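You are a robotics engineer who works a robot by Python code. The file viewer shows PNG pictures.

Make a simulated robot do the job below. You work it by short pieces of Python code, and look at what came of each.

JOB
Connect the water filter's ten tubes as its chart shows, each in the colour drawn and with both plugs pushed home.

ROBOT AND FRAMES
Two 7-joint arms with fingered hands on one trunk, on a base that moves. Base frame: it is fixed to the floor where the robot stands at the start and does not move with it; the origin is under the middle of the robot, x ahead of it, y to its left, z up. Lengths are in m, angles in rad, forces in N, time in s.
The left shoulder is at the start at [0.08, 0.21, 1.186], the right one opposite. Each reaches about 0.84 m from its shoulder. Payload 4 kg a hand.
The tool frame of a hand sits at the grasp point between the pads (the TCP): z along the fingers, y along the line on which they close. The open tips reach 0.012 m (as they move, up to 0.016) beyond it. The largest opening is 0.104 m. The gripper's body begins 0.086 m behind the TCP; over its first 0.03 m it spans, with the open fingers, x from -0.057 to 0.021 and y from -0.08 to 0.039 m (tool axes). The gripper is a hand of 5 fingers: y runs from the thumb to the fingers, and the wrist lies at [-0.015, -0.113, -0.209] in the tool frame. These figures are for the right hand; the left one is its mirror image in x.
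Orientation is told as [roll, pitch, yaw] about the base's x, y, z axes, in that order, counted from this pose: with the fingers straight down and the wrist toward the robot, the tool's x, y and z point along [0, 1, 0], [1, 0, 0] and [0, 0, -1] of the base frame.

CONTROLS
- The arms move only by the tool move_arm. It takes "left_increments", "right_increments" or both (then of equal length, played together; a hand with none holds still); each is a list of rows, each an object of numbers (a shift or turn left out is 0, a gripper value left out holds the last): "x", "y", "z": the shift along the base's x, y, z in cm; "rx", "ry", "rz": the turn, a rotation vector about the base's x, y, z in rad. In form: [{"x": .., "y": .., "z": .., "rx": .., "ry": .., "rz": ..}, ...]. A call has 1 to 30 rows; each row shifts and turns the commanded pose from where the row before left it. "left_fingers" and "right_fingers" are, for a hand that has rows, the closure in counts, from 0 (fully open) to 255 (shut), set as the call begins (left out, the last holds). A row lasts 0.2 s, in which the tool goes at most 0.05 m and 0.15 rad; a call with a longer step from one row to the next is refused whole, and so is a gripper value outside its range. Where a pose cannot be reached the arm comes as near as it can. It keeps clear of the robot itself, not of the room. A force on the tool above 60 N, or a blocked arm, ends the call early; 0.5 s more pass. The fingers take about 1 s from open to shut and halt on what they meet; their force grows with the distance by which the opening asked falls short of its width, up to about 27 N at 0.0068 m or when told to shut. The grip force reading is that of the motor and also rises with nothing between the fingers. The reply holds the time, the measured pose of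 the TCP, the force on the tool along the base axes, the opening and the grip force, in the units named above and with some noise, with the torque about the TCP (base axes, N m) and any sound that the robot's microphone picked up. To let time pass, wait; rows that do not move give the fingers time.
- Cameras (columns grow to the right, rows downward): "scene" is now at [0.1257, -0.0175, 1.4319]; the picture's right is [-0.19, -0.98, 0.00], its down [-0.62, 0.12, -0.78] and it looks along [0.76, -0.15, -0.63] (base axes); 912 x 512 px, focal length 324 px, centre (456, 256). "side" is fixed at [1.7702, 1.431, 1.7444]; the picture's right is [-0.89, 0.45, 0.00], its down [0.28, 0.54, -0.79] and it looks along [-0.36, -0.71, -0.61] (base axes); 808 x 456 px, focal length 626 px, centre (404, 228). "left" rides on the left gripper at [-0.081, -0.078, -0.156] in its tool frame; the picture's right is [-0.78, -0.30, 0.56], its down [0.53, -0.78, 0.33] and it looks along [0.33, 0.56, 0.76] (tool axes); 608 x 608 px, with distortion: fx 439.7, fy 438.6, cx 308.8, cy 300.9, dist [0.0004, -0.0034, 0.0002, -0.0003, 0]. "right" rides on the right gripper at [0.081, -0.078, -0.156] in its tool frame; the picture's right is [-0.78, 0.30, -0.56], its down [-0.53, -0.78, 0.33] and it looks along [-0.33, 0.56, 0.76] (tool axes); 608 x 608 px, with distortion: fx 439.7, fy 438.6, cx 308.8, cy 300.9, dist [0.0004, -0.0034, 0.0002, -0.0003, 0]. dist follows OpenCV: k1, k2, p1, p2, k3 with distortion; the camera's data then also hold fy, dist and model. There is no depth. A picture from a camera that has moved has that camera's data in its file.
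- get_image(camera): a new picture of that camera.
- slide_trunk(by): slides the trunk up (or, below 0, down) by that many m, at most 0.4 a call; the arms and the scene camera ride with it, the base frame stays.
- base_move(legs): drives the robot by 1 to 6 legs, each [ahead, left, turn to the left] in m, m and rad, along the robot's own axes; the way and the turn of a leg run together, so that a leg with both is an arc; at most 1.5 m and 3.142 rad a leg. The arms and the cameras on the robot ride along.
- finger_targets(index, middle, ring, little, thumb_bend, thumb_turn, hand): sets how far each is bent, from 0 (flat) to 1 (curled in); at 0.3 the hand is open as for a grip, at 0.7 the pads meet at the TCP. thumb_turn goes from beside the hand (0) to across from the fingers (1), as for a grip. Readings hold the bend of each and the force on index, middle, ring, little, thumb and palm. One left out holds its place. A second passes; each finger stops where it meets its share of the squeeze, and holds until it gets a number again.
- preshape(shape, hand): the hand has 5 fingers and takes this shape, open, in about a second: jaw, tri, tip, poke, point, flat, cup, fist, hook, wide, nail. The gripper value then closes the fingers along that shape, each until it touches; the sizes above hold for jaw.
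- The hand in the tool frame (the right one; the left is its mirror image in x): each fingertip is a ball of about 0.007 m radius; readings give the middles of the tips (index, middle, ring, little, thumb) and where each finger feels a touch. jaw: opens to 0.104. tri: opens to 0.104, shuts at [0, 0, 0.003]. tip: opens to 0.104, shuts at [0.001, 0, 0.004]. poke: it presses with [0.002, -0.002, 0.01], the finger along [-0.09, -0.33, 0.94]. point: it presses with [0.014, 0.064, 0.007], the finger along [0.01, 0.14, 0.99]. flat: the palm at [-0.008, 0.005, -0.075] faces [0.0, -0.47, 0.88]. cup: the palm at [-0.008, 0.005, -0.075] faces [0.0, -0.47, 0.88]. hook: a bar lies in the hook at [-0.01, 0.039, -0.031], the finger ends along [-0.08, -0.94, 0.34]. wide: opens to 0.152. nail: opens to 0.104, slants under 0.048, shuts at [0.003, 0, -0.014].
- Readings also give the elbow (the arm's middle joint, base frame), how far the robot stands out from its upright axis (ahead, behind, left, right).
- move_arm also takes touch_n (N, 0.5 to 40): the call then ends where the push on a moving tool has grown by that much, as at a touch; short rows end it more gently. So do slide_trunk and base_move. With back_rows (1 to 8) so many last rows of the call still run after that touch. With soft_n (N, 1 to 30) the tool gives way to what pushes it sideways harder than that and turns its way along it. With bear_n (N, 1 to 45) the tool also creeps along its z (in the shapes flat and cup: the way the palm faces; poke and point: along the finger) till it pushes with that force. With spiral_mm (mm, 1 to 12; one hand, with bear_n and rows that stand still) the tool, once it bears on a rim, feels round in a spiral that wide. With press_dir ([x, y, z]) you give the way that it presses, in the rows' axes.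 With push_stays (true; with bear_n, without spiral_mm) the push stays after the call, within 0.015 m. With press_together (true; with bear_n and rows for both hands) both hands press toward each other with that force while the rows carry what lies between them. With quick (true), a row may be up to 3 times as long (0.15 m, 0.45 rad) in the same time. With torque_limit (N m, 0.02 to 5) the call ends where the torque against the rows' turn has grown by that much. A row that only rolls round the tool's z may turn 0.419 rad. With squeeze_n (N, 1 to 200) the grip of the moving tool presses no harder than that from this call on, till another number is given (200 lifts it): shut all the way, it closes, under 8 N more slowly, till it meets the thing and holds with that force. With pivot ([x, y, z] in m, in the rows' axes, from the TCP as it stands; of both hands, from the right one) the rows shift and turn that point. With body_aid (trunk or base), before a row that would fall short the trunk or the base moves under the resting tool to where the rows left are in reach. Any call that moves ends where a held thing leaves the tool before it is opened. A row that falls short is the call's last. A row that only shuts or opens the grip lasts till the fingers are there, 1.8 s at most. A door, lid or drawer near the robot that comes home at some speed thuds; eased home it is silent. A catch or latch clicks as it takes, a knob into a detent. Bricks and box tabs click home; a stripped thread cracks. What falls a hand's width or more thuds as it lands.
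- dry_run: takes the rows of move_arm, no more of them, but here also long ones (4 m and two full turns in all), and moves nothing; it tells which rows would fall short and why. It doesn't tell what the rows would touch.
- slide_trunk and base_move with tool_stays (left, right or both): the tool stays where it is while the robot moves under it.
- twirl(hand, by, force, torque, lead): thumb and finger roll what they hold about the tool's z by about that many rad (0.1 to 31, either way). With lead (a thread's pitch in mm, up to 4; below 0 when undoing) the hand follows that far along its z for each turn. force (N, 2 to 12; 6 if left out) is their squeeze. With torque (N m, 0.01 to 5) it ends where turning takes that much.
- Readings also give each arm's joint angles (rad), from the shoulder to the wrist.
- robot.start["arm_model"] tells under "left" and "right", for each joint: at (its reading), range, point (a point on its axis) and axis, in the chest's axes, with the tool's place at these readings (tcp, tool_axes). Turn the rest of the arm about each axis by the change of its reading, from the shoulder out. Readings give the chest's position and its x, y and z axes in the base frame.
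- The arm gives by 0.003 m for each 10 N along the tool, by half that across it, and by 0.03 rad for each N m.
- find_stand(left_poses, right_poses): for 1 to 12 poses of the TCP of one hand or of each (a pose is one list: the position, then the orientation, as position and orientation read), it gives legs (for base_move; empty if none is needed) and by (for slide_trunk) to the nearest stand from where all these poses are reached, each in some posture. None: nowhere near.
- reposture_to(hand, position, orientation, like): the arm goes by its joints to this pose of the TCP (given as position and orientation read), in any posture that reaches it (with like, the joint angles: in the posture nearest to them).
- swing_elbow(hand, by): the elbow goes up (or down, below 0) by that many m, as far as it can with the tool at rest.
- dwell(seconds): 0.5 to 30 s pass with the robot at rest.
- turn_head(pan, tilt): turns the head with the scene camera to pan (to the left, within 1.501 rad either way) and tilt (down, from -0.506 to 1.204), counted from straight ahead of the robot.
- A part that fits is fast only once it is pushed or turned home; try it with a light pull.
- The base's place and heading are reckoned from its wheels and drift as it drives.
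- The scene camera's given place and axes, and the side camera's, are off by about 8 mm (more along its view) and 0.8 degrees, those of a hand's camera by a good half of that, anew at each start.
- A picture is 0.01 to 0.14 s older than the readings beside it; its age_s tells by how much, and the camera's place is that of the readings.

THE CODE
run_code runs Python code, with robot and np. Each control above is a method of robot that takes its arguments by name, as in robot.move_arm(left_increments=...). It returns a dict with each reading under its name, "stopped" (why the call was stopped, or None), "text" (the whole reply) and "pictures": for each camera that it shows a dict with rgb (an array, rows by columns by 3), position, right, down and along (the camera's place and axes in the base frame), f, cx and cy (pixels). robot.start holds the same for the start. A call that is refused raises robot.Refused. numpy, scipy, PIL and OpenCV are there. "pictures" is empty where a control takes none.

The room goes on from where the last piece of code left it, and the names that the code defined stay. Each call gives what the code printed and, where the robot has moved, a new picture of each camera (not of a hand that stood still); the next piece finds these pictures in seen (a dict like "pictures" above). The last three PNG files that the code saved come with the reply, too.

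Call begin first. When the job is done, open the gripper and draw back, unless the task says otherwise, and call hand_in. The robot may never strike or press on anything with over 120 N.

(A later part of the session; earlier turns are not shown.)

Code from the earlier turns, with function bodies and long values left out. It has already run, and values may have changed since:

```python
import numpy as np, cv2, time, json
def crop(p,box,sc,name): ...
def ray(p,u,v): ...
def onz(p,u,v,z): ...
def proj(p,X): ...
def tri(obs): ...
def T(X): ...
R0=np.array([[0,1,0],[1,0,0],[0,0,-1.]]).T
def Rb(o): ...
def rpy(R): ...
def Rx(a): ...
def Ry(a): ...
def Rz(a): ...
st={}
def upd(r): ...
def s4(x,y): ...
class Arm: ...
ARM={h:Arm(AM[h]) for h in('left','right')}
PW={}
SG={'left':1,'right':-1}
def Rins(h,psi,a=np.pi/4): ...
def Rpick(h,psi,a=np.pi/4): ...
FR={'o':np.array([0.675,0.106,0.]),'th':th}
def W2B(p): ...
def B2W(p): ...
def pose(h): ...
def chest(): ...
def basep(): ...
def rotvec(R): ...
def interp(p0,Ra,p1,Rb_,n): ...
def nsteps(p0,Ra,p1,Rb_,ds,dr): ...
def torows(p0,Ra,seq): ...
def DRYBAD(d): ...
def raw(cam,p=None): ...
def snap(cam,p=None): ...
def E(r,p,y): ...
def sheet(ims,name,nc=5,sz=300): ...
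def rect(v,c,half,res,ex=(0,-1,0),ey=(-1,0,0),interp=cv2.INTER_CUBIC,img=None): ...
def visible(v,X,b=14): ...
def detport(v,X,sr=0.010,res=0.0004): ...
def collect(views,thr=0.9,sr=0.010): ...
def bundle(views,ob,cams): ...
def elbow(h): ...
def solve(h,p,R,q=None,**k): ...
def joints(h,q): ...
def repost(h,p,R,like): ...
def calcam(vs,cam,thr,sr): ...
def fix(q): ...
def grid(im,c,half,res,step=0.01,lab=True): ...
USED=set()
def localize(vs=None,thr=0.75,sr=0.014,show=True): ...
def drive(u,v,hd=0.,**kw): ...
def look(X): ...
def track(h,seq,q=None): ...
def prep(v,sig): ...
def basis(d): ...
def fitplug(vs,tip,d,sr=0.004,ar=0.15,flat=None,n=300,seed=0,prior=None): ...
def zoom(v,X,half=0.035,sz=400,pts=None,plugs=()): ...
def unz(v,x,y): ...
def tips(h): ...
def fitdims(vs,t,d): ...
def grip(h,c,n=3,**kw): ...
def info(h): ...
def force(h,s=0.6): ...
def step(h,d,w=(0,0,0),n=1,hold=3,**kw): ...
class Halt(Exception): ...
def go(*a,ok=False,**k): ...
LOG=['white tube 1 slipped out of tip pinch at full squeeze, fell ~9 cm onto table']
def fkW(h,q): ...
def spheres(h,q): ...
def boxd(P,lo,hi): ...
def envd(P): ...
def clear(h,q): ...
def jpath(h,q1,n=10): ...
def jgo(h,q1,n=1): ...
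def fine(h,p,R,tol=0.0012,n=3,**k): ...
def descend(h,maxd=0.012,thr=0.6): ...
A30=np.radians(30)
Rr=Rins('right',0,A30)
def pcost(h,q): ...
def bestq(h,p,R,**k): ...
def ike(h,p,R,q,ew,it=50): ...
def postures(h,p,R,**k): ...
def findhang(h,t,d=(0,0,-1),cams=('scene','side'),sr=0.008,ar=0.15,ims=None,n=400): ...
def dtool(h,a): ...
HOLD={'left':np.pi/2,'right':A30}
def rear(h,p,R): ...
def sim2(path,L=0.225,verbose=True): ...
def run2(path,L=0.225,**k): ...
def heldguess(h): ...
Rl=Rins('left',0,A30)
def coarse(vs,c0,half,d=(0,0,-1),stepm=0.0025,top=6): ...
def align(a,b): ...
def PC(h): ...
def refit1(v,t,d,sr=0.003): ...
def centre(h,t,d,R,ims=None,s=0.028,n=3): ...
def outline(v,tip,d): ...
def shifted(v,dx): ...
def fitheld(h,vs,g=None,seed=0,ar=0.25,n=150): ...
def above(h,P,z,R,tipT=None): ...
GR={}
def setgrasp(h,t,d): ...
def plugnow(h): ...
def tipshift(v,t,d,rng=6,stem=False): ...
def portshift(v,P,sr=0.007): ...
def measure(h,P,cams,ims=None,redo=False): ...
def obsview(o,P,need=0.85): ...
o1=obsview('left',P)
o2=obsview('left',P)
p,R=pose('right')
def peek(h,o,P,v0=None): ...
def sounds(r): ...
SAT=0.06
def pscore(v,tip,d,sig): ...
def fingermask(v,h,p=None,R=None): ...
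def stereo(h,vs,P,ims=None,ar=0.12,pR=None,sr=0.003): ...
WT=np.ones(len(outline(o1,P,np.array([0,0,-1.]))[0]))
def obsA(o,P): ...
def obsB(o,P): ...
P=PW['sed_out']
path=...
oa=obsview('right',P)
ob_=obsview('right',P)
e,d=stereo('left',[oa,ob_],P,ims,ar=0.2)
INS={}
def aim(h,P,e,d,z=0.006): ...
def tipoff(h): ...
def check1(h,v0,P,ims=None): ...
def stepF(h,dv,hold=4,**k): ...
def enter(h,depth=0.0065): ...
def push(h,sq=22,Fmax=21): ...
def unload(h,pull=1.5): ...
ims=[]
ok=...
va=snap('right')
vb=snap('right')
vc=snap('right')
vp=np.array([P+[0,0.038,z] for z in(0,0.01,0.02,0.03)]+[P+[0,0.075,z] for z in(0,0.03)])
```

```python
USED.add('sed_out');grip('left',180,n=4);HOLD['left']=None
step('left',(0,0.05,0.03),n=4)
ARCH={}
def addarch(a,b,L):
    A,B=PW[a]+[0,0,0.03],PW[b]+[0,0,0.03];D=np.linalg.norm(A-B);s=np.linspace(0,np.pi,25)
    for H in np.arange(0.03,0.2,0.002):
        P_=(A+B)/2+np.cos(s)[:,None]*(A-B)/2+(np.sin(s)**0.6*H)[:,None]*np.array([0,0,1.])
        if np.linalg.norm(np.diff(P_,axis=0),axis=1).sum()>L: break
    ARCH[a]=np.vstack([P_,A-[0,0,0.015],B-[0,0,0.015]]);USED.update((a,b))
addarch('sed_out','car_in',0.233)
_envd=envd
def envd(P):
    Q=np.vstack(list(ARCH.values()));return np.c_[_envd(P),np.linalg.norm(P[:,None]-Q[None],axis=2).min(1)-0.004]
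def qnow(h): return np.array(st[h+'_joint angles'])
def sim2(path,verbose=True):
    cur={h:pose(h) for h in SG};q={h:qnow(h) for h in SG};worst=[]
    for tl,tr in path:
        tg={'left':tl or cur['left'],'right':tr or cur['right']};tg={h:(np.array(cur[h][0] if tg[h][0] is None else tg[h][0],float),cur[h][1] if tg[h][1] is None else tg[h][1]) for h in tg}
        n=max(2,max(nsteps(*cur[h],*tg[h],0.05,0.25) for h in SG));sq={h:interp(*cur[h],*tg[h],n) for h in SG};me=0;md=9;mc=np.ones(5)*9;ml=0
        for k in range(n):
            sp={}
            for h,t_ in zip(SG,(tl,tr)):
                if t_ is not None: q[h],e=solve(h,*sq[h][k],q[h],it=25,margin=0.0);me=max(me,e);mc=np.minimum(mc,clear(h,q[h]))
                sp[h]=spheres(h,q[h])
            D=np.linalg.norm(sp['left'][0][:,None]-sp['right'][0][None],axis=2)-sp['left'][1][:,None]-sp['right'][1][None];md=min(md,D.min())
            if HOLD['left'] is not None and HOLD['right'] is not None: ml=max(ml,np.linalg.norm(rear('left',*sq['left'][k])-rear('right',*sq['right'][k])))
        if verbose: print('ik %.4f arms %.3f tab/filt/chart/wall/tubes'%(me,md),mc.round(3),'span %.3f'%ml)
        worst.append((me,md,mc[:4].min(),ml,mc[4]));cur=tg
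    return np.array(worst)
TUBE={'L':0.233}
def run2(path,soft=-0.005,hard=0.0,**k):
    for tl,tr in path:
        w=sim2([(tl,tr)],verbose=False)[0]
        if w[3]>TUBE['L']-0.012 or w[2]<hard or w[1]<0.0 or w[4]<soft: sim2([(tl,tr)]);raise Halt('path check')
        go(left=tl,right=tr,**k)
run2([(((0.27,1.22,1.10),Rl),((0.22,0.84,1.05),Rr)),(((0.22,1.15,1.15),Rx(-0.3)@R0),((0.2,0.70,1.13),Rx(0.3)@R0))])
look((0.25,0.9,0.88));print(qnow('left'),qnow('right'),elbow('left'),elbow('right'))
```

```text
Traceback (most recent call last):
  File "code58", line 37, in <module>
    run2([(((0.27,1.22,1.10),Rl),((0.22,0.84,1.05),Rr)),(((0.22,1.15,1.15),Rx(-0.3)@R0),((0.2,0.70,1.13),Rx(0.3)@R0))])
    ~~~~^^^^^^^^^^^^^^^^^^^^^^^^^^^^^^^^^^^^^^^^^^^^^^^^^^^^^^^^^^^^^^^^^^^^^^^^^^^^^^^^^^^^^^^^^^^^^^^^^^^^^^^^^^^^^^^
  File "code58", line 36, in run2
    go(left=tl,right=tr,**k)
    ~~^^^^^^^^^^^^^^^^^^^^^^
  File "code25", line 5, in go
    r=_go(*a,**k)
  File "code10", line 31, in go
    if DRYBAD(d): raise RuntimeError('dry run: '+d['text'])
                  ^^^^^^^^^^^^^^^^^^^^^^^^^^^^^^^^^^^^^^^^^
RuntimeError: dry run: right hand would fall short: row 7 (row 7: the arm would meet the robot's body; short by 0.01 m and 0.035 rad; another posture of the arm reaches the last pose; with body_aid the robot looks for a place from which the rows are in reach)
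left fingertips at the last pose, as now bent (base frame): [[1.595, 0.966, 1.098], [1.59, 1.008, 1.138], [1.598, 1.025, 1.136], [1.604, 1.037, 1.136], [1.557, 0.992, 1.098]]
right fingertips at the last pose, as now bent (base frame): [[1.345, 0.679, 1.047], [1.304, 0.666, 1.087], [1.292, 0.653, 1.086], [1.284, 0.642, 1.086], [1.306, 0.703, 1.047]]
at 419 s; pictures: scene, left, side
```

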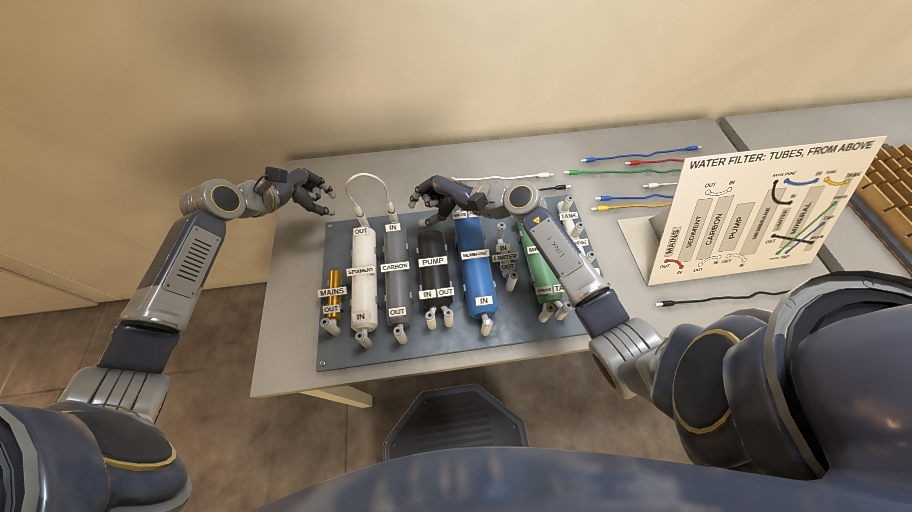

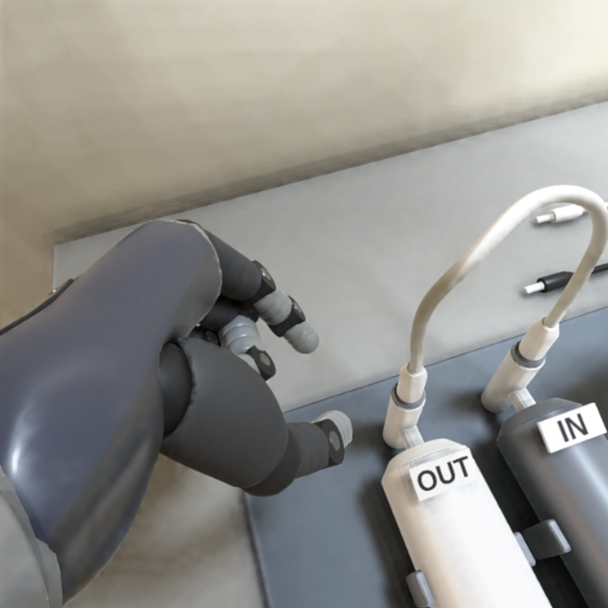

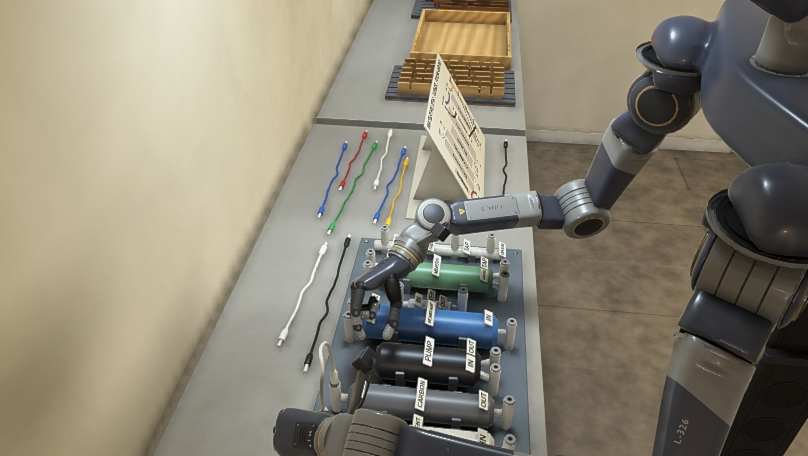

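```python
def postures(h,p,R,**k):
    out=[]
    for seed in(qnow(h),[0.5,0.7,-0.7,1.8,0.5,-1.4,0.3]):
        for ew in((0.3,0.25,-0.9),(0.4,0.45,-0.8),(0.5,0.65,-0.55),(0.6,0.75,-0.2)):
            q,e=ike(h,p,R,seed,np.array(ew)*[1,SG[h],1],it=40)
            if e<0.001: out.append(q)
    return out
def pcost(h,q):
    A=ARM[h];x,R,P,_=A.fk(q);mg=np.minimum(q-A.lim[:,0],A.lim[:,1]-q);out=SG[h]*(P[3][1]-P[1][1]);c=clear(h,q)
    return np.sum(np.maximum(0,0.4-mg)**2)*5+30*max(0,0.09-out)**2+8*max(0,out-0.2)**2+0.15*max(0,abs(q[0])-0.6)**2+1.5*max(0,0.35-q[1])**2+400*np.sum(np.maximum(0,np.array([0.03,0.03,0.05,0.03,0.02])-c)**2)+0.01*np.sum((q-qnow(h))**2)
def jcheck(h,q0,q1,n=12):
    o='left' if h=='right' else 'right';so=spheres(o,qnow(o));mc=np.ones(5)*9;md=9;X=[]
    for t in np.linspace(0,1,n+1)[1:]:
        q=q0+(q1-q0)*t;mc=np.minimum(mc,clear(h,q));s=spheres(h,q);X.append(fkW(h,q)[0])
        md=min(md,(np.linalg.norm(s[0][:,None]-so[0][None],axis=2)-s[1][:,None]-so[1][None]).min())
    return mc,md,np.array(X)
def jmove(h,p,R,q=None,hard=0.012,soft=0.0):
    p=np.array(p,float)
    if q is None: q=bestq(h,p,R)
    if q is None: raise Halt('no posture for '+h)
    q0=qnow(h);mc,md,X=jcheck(h,q0,q)
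    if mc[:4].min()<hard or md<0.01 or mc[4]<soft: raise Halt('joint path %s env %s arms %.3f'%(h,mc.round(3),md))
    x0=fkW(h,q0)[0];sink=min(x0[2],X[-1,2])-X[:,2].min();dev=np.linalg.norm(X-(x0+(X[-1]-x0)*np.linspace(0,1,13)[1:,None]),axis=1).max()
    n=int(max(1,np.ceil(np.sqrt(max(sink,0)/0.02)),np.ceil(np.sqrt(dev/0.05))))
    for k in range(1,n+1):
        qk=q0+(q-q0)*k/n;x,Rk,_=fkW(h,qk)
        r=repost(h,*((p,R) if k==n else (x,Rk)),qk)
        if r['stopped']: raise Halt(r['stopped'])
    dq=np.abs(qnow(h)-q).max()
    if dq>0.3: print('posture differs',h,qnow(h),q.round(2))
print(qnow('left'),qnow('right'),elbow('left'),elbow('right'))
run2([(((0.31,1.21,1.06),Rl),((0.31,0.92,1.04),None))])
jmove('right',(0.2,0.72,1.15),Ry(-0.3)@Rx(0.3)@R0);jmove('left',(0.25,1.13,1.15),Ry(-0.3)@Rx(-0.2)@R0)
print(qnow('left'),qnow('right'),elbow('left'),elbow('right'))
look((0.25,0.9,0.88))
```

```text
[ 0.991  0.792 -1.285  1.276  1.197 -0.819  0.173] [ 0.553  0.4   -0.887  1.299 -1.784  0.805  2.772] [-0.0442  1.3461  1.0904] [-0.0581  0.6745  1.0256]
posture differs left [ 1.155  1.073 -1.281  2.25   0.705 -1.333  0.892] [ 0.85  0.64 -0.84  2.25  0.5  -1.6   0.49]
[ 1.155  1.073 -1.281  2.25   0.705 -1.333  0.892] [ 1.143  0.496 -0.689  2.339  0.831 -1.658  0.257] [-0.0508  1.4072  1.1571] [-0.0975  0.6209  1.0373]
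at 431 s; pictures: scene, right, left, side
```

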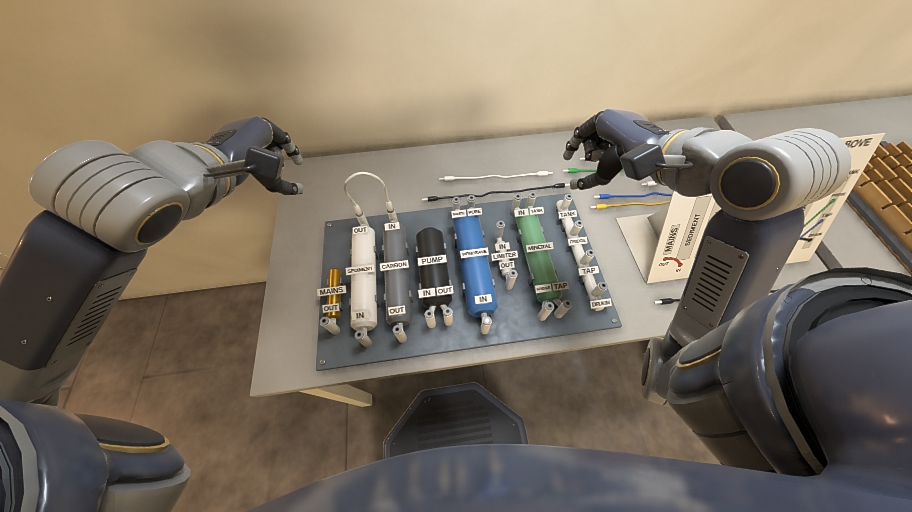

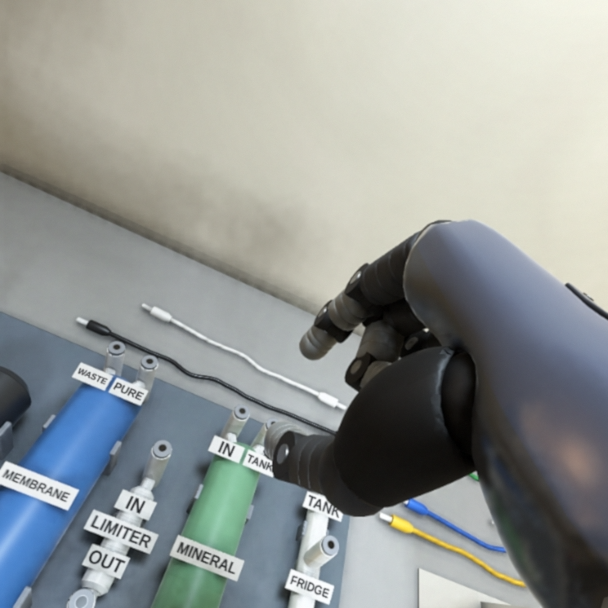

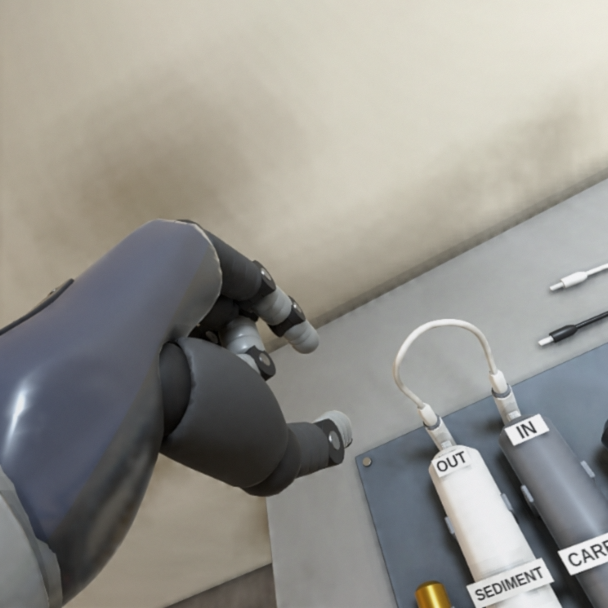

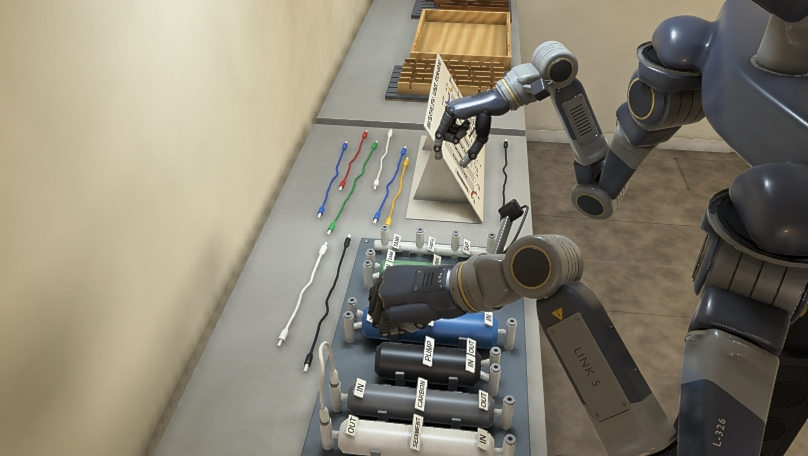

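```python
def drivecheck(u,v,hd=0.,dz=0):
    b=basep();mc=np.ones(5)*9
    for h in SG:
        P_,r=spheres(h,qnow(h));L_=(P_-[b[0],b[1],0])@Rz(b[2])
        for t in np.linspace(0,1,12):
            Q=L_@Rz(b[2]+(hd-b[2])*t).T+[b[0]+(u-b[0])*t,b[1]+(v-b[1])*t,dz*t];mc=np.minimum(mc,(envd(Q)-r[:,None]).min(0))
    return mc
def sdrive(u,v,hd=0.,loc=True,lookat=(0.22,0.8,0.88)):
    mc=drivecheck(u,v,hd)
    if mc[:4].min()<0.02 or mc[4]<0.0: raise Halt('drive path %s'%mc.round(3))
    r=drive(u,v,hd)
    if r['stopped']: raise Halt(r['stopped'])
    if loc: look(lookat);localize();print('base',basep(),'chest z',round(chest()[0][2],3))
def trunk(z):
    dz=z-chest()[0][2];b=basep();mc=drivecheck(*b,dz)
    if mc[:4].min()<0.015: raise Halt('trunk path %s'%mc.round(3))
    r=upd(robot.slide_trunk(by=float(dz)))
    if r['stopped']: raise Halt(r['stopped'])
def held(h): 
    f=st[h+'_finger forces'];return f[4]>2.5 and f[0]>1.5
ZT=0.8075
def pickR(h,d,roll): 
    yaw=np.arctan2(d[1],d[0])-SG[h]*np.pi/2
    return Rz((yaw+np.pi)%(2*np.pi)-np.pi)@Rx(-SG[h]*roll)@R0
def locate(h,t,d,roll,ims,offs=((0,0.035,0.10),(0,0.02,0.045)),sr=0.007):
    t=np.array([t[0],t[1],ZT]);d=np.array(d,float);R=pickR(h,d,roll);pv=[]
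    for o in offs:
        tg=(t-0.028*d+np.array(o)*[1,SG[h],1],R);run2([(tg,None) if h=='left' else (None,tg)],hold=2,ds=0.02);pv.append(snap(h))
    t,d,s=fitplug(pv,t,d,sr=sr,ar=0.15,n=700,prior=lambda tt,dd:0.0015*((tt[2]-ZT)/0.001)**2+0.004*(dd[2]/0.04)**2);print('lying plug',t,d,round(s,2))
    ims+=[zoom(v,t-0.022*d,plugs=[(t,d)]) for v in pv];return t,d
def pick(h,t,d,roll,ims,sq=8,op=188):
    dh=np.r_[d[:2],0];dh/=np.linalg.norm(dh);R=pickR(h,dh,roll);G=t-0.028*d;grip(h,op)
    fine(h,np.r_[G[:2],G[2]+0.02]-R@PC(h),R,ds=0.01)
    v=snap(h);t,d,s=refit1(v,t,d);G=t-0.028*d
    fine(h,np.r_[G[:2],G[2]+0.007]-R@PC(h),R,ds=0.005)
    if not descend(h): raise Halt('no table touch')
    print('touch at',(pose(h)[0]+pose(h)[1]@PC(h)-G)*1000,st[h+'_finger forces'])
    ims.append(zoom(snap(h),G,plugs=[(t,d)],pts=tips(h)[[0,4]]))
    grip(h,255,n=5,squeeze_n=sq);step(h,(0,0,0.015),n=4);info(h);print(st.get(h+'_touch'))
    ims.append(zoom(snap(h),pose(h)[0],pts=tips(h)[[0,4]]))
    if not held(h): raise Halt('not held')
    HOLD[h]=np.pi/2+roll
jmove('right',(0.14,0.72,1.22),Ry(-0.5)@Rx(0.4)@R0)
upd(robot.preshape(shape='tri',hand='left'));grip('left',175)
sdrive(-0.15,0.73)
jmove('left',(0.48,0.91,1.03),R0);print(qnow('left'),elbow('left'))
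ims=[];t,d=locate('left',(0.5116,0.9018),(0.1,0.995,0),0,ims);print(qnow('left'),elbow('left'),clear('left',qnow('left')))
sheet(ims,'a.png',4,400)
```

```text
Traceback (most recent call last):
  File "code60", line 44, in <module>
    jmove('right',(0.14,0.72,1.22),Ry(-0.5)@Rx(0.4)@R0)
    ~~~~~^^^^^^^^^^^^^^^^^^^^^^^^^^^^^^^^^^^^^^^^^^^^^^
  File "code59", line 21, in jmove
    if q is None: raise Halt('no posture for '+h)
                  ^^^^^^^^^^^^^^^^^^^^^^^^^^^^^^^
Halt: no posture for right
at 431 s; pictures: none, as the robot has not moved
```

```python
jmove('right',(0.22,0.70,1.22),Ry(-0.3)@Rx(0.3)@R0)
upd(robot.preshape(shape='tri',hand='left'));grip('left',175)
sdrive(-0.15,0.73)
jmove('left',(0.48,0.91,1.03),R0);print(qnow('left'),elbow('left'))
ims=[];t,d=locate('left',(0.5116,0.9018),(0.1,0.995,0),0,ims);print(qnow('left'),elbow('left'),clear('left',qnow('left')))
sheet(ims,'a.png',4,400)
```

```text
loc 16 [0.0013 0.0013 0.0012] med px 0.14 out 0
base [-0.1517  0.7332  0.003 ] chest z 1.304
[ 0.569  1.058 -1.121  1.358  0.6   -1.3    0.585] [0.133  1.0971 1.1509]
lying plug [0.5141 0.9023 0.8058] [0.0714 0.9974 0.0056] 0.44
[ 0.408  0.867 -1.175  0.88   0.536 -0.777  0.428] [0.1239 1.048  1.1035] [0.0624 0.0643 0.3627 0.1152 0.0709]
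at 445 s; pictures: scene, right, left, side, a.png
```

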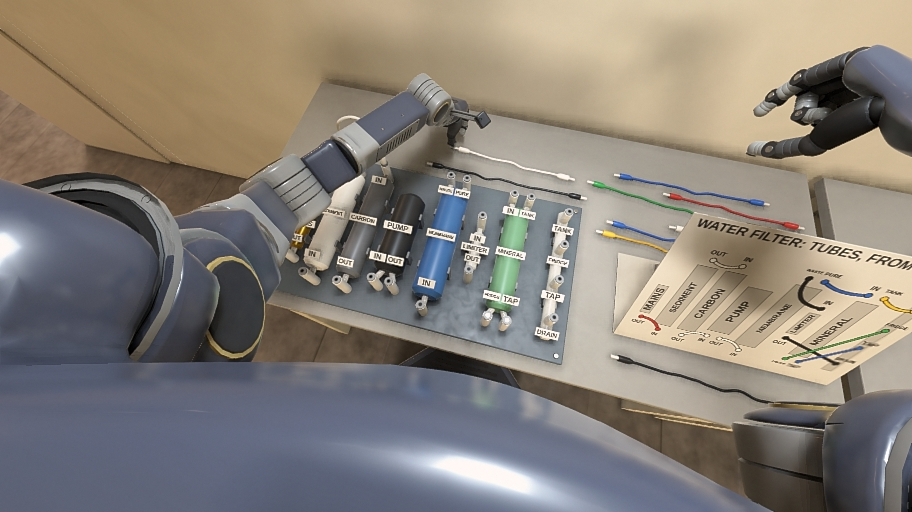

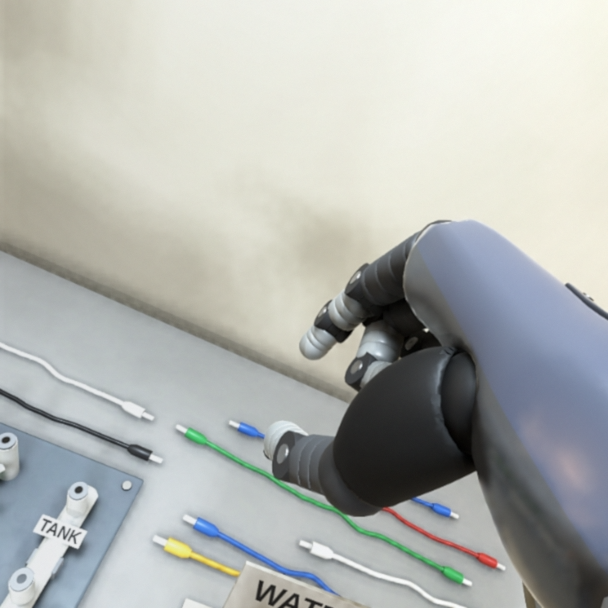

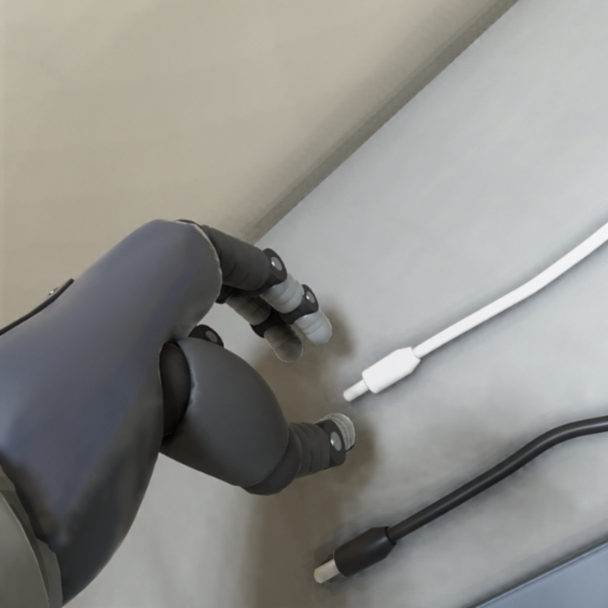

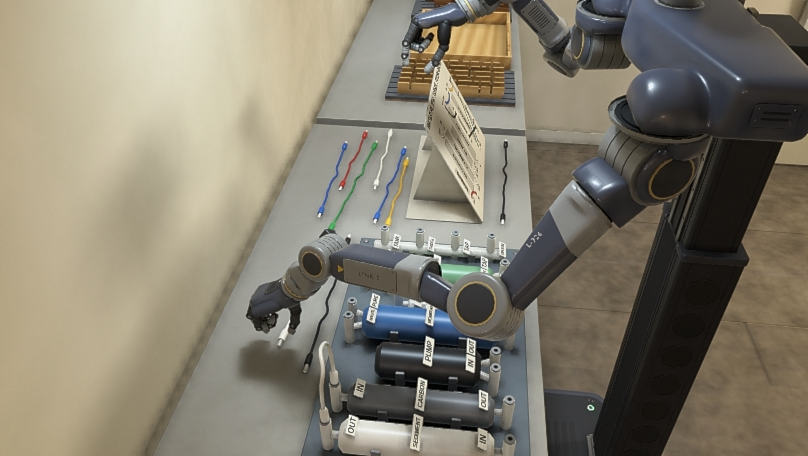

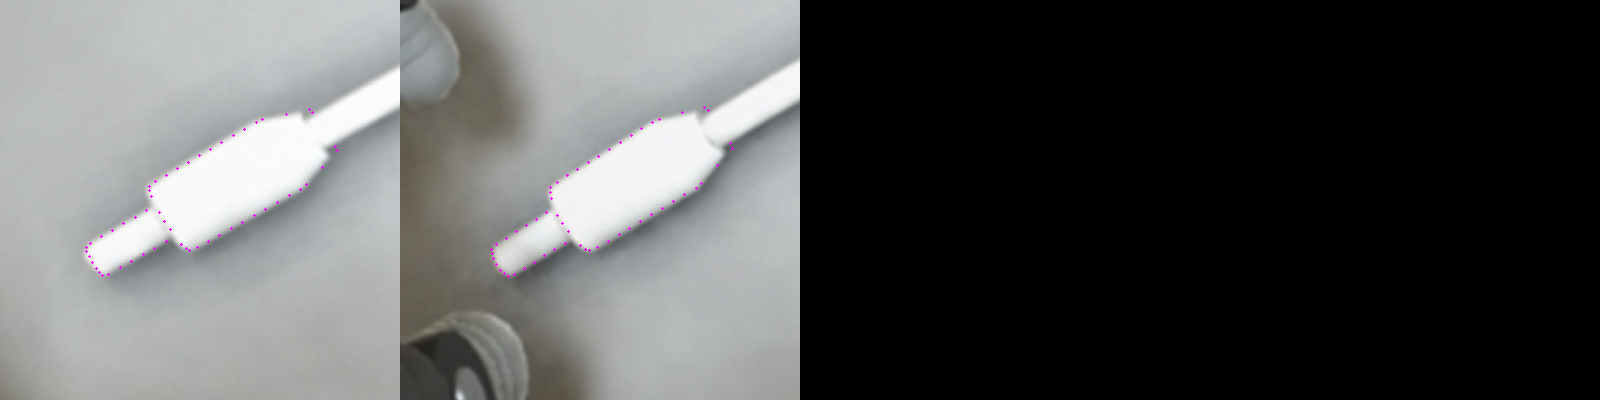

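```python
ims=[];pick('left',t,d,0,ims,sq=10);sheet(ims,'a.png',4,400)
RH=lambda h:Ry(-0.45)@R0
run2([(((0.51,0.85,0.95),R0),None),(((0.50,0.79,1.08),Ry(-0.2)@R0),None),(((0.49,0.78,1.19),RH('left')),None)],ds=0.02)
trunk(1.37);info('left')
sdrive(-0.28,0.80,loc=False)
run2([(((0.24,0.84,1.26),RH('left')),None)],ds=0.015,hold=3)
look((0.24,0.8,1.0));localize();print(basep(),qnow('left'),elbow('left'),pose('right')[0])
```

```text
touch at [-1.3565  0.1995  2.9357] [1.0, 0.0, 0.0, 0.0, 0.0, 0.0]
left p [0.5135 0.8743 0.8272] F [ 0.  -0.2 -0.1] gap 0.0085 grip 10.1 ff [4.5, 4.3, 0.0, 0.0, 8.7, 0.0] tips [-0.0074, 0.0089, 0.0043] [0.0, -0.0134, 0.0034]
[[-0.0073, 0.0043, 0.0039], [0.0087, 0.0049, 0.0049], None, None, [-0.0002, -0.0077, 0.0039]]
left p [0.492  0.7815 1.2553] F [-0.6 -0.5 -0.6] gap 0.0082 grip 10.3 ff [5.3, 4.0, 0.0, 0.1, 9.2, 0.1] tips [-0.0099, 0.0097, 0.0038] [-0.0007, -0.0126, 0.003]
loc 18 [ 0.0002 -0.0007  0.0001] med px 0.14 out 0
[-0.2819  0.8039  0.0028] [ 0.304  1.145 -1.122  1.993  0.182 -1.772  1.047] [0.0531 1.1088 1.2376] [0.1601 0.5465 1.2848]
at 473 s; pictures: scene, right, left, side, a.png
```

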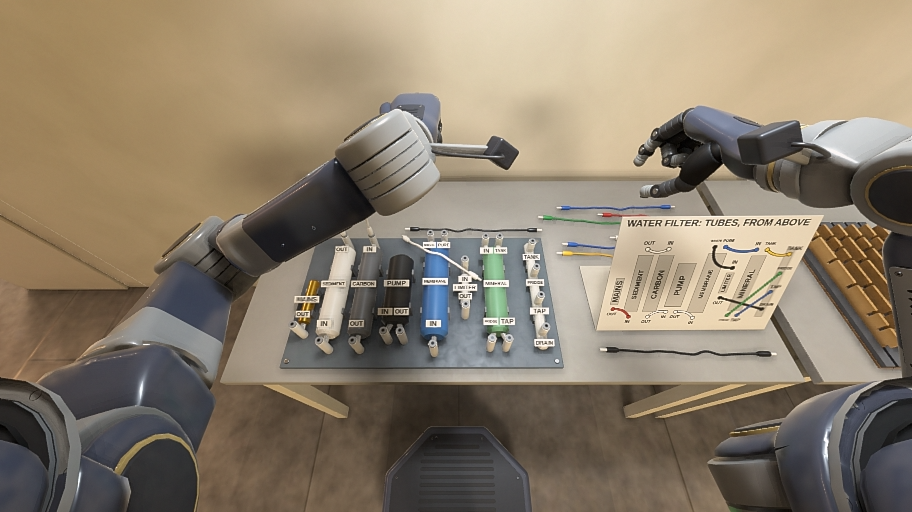

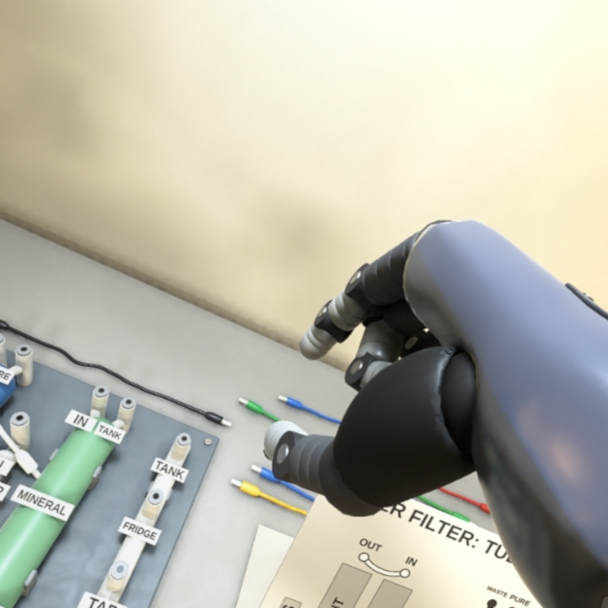

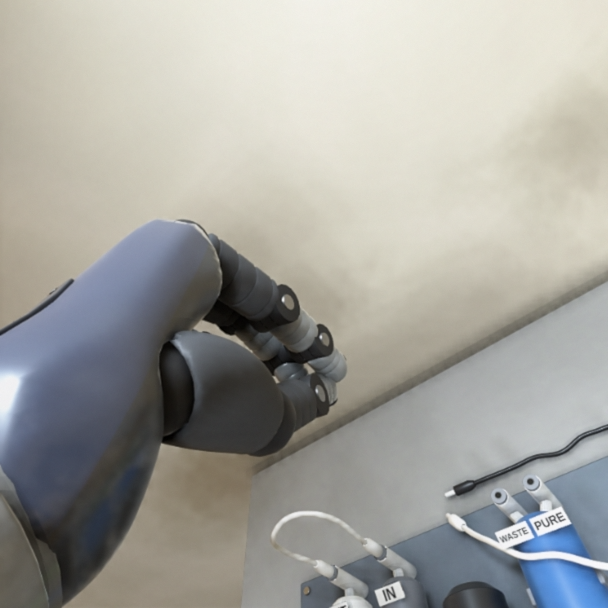

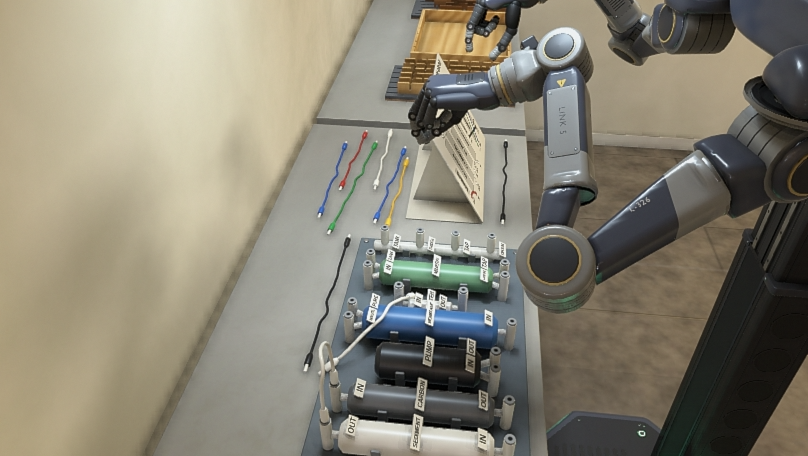

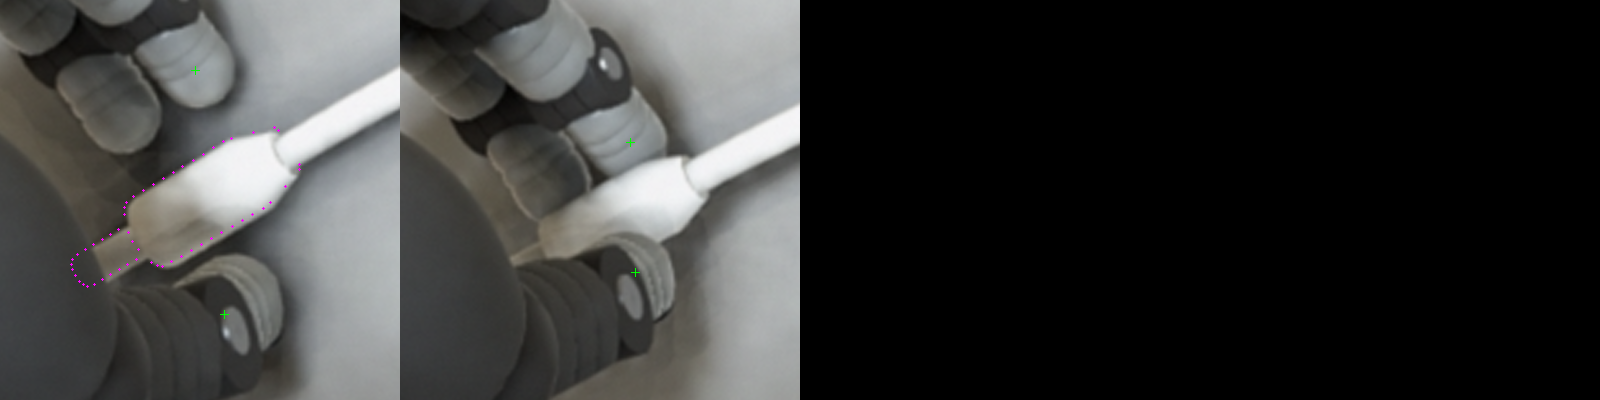

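```python
LOG.append('white tube 2 slipped out of tri grip while carried, fell ~35 cm onto the filter')
HOLD['left']=None;HEARD=[]
def upd(r):
    for k,v in r.items():
        if k!='pictures': st[k]=v
    for l in r['text'].split('\n'):
        if l.startswith('heard'):
            HEARD.append((r.get('time_s'),l))
            if 'snap' not in l: print('!!',r.get('time_s'),l)
    return r
upd(robot.preshape(shape='nail',hand='left'));grip('left',180)
print(st['left_fingertips'],st['left_finger_gap'])
trunk(1.30)
jmove('left',(0.33,0.95,1.04),Rx(-0.2)@R0);w1=snap('left')
run2([(((0.25,0.85,0.98),Rz(0.3)@Rx(-0.2)@R0),None)],hold=2);w2=snap('left')
run2([(((0.40,0.945,0.95),Rz(0.3)@R0),None)],hold=2);w3=snap('left')
look((0.3,0.85,0.85));w4=snap('scene');w5=snap('side')
sheet([zoom(v,(0.32,0.85,0.86),half=0.15,sz=500) for v in(w1,w2,w4)],'a.png',3,500)
```

```text
[[-0.0026, 0.0225, -0.0141], [0.0091, -0.0038, -0.0462], [0.0259, -0.0071, -0.0545], [0.0358, -0.0078, -0.0617], [-0.0019, -0.0239, -0.0149]] 0.0309
at 484 s; pictures: scene, right, left, side, a.png
```

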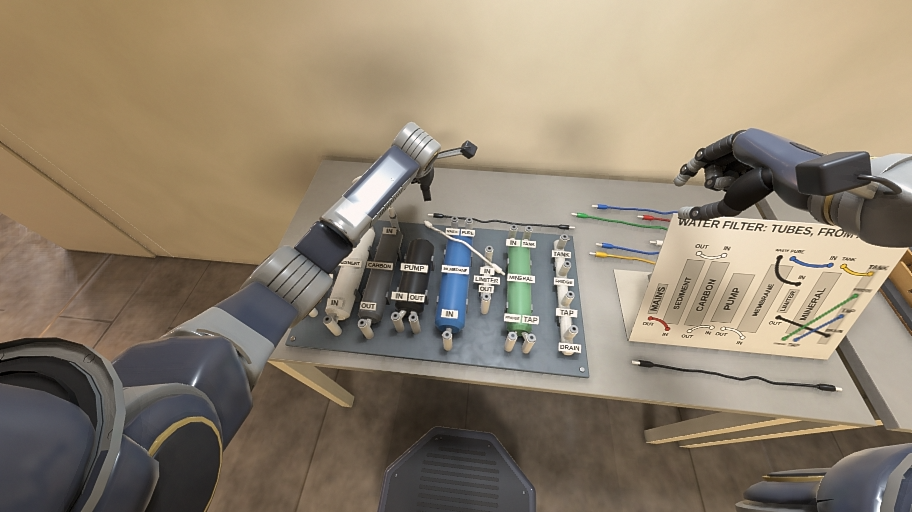

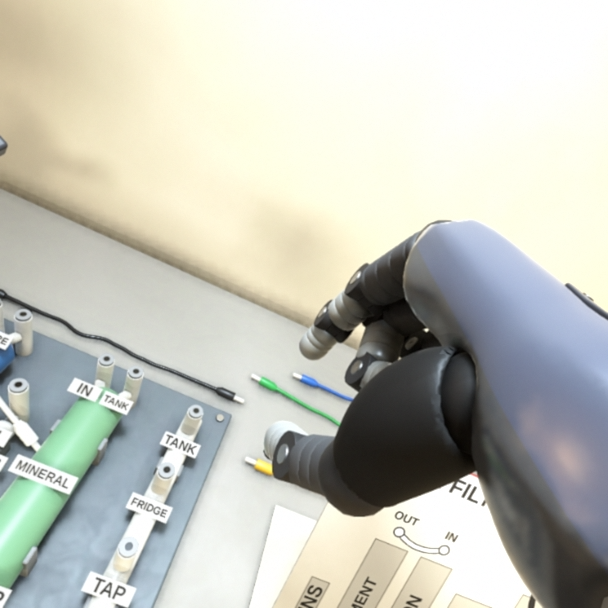

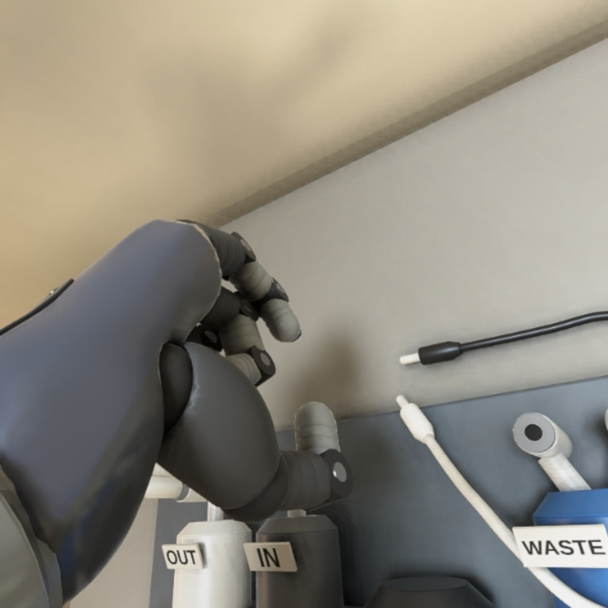

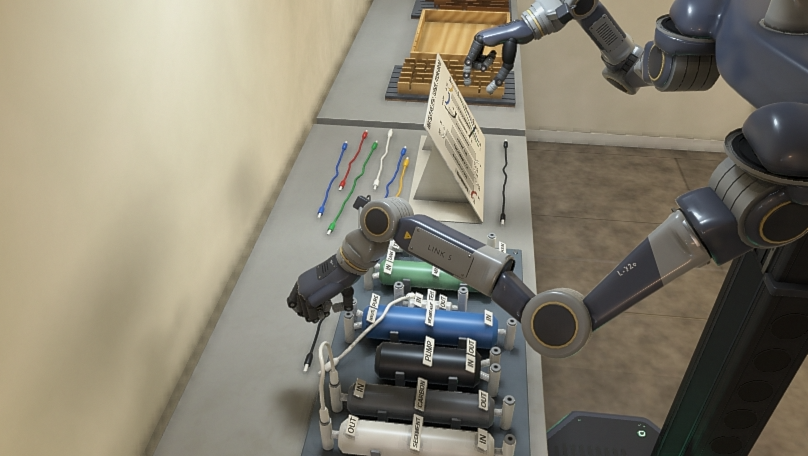

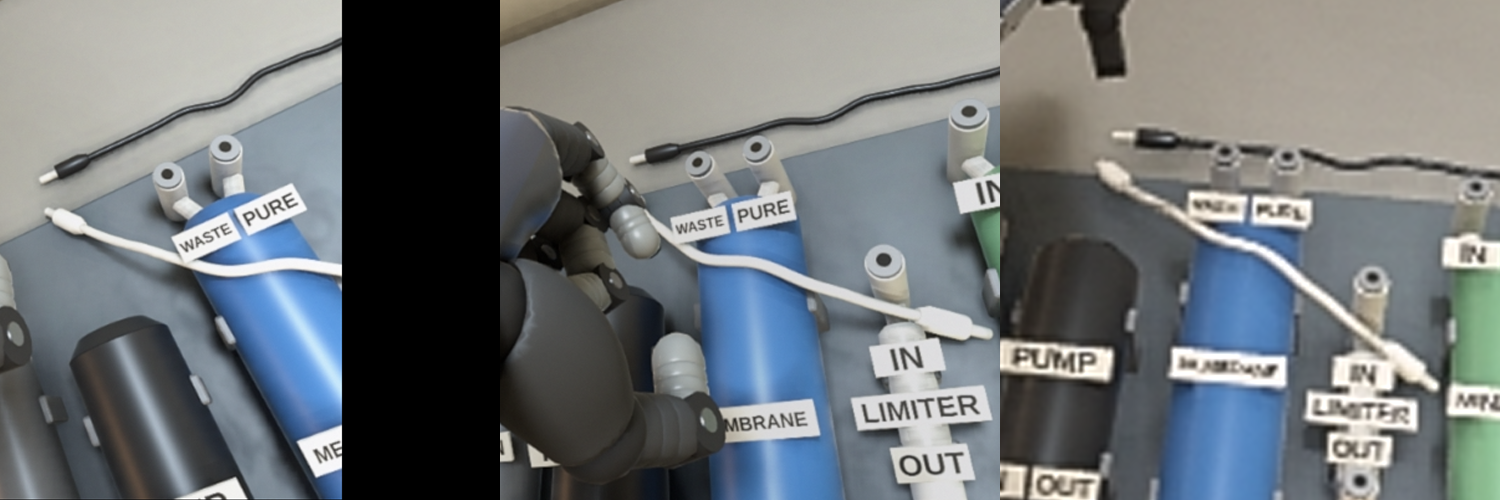

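```python
tL,e1=tri([(w3,400,397),unz(w1,47,212),unz(w4,101,162)]);rL,e2=tri([(w3,429,438),unz(w1,84,230),unz(w4,128,189)]);print(tL,rL,e1,e2)
dL=(tL-rL)/np.linalg.norm(tL-rL)
tR,e1=tri([unz(w2,490,334),unz(w4,436,388)]);rR,e2=tri([unz(w2,420,317),unz(w4,386,347)]);print(tR,rR,e1,e2)
tL,dL,s=fitplug([w1,w3,w4,w5],tL,dL,sr=0.004,ar=0.3,n=800);print(tL,dL,s)
sheet([zoom(v,tL-0.022*dL,plugs=[(tL,dL)]) for v in(w1,w3,w4,w5)],'a.png',4,400)
```

```text
[0.4186 0.9609 0.8117] [0.386  0.938  0.8269] [0.0007, 0.0011, 0.0006] [0.0009, 0.0009, 0.0018]
[0.2641 0.7324 0.8122] [0.2705 0.7657 0.8428] [0.0005, 0.0005] [0.0009, 0.0009]
[0.4187 0.9611 0.8104] [ 0.723   0.5021 -0.4745] 0.4673938536425195
at 484 s; pictures: a.png
```

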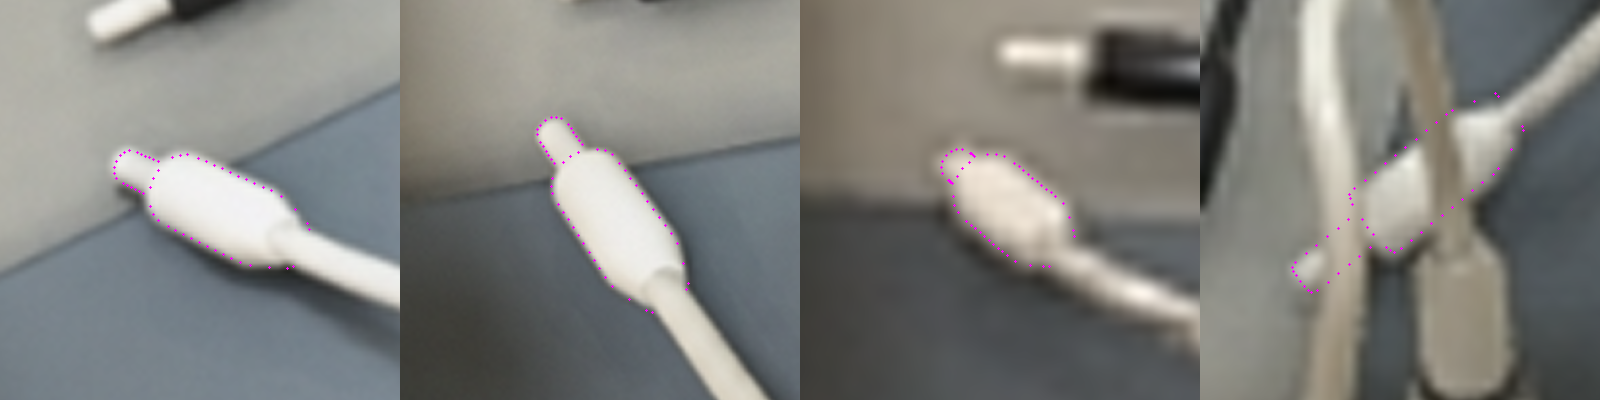

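```python
upd(robot.preshape(shape='tip',hand='left'));grip('left',180)
def Rgrasp(h,d,a,ytool):
    y=np.array(ytool,float);y-=(y@d)*d;y/=np.linalg.norm(y)
    dt=dtool(h,a);A=np.array([dt,[0,1,0],np.cross(dt,[0,1,0])]).T;B=np.array([d,y,np.cross(d,y)]).T;return B@A.T
A45=np.pi/4;Rg=Rgrasp('left',dL,A45,(0.57,-0.82,0));G=tL-0.028*dL;print(rpy(Rg))
path=[((G+[0,0,0.08]-Rg@PC('left'),Rg),None),((G+[0,0,0.03]-Rg@PC('left'),Rg),None)]
sim2(path+[((G-Rg@PC('left'),Rg),None)]);run2(path,hard=-0.02,hold=2,ds=0.02)
v=snap('left');ims=[]
t,d,s=fitplug([w1,w3,v],tL,dL,sr=0.002,ar=0.05,n=200);print(t,d,s);t,d,s=refit1(v,t,d)
ims.append(zoom(v,t-0.022*d,plugs=[(t,d)]))
t,d=centre('left',t,d,Rg,ims);print(st['left_finger forces'],clear('left',qnow('left')))
sheet(ims,'a.png',4,400)
```

```text
[ 0.291  -0.0002 -0.9637]
ik 0.0000 arms 0.332 tab/filt/chart/wall/tubes [0.114 0.031 0.372 0.219 0.042] span 0.000
ik 0.0000 arms 0.409 tab/filt/chart/wall/tubes [ 0.064 -0.01   0.456  0.22   0.018] span 0.000
ik 0.0000 arms 0.404 tab/filt/chart/wall/tubes [ 0.034 -0.037  0.456  0.22   0.011] span 0.000
[0.4196 0.9621 0.8089] [ 0.7308  0.5124 -0.451 ] 0.43171090163566445
 err mm [-0.1 -1.2  0.1] 0.49
[0.1, 0.1, 0.1, 0.0, 0.0, 0.0] [ 0.0339 -0.0391  0.4588  0.2224  0.0112]
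at 494 s; pictures: scene, left, side, a.png
```

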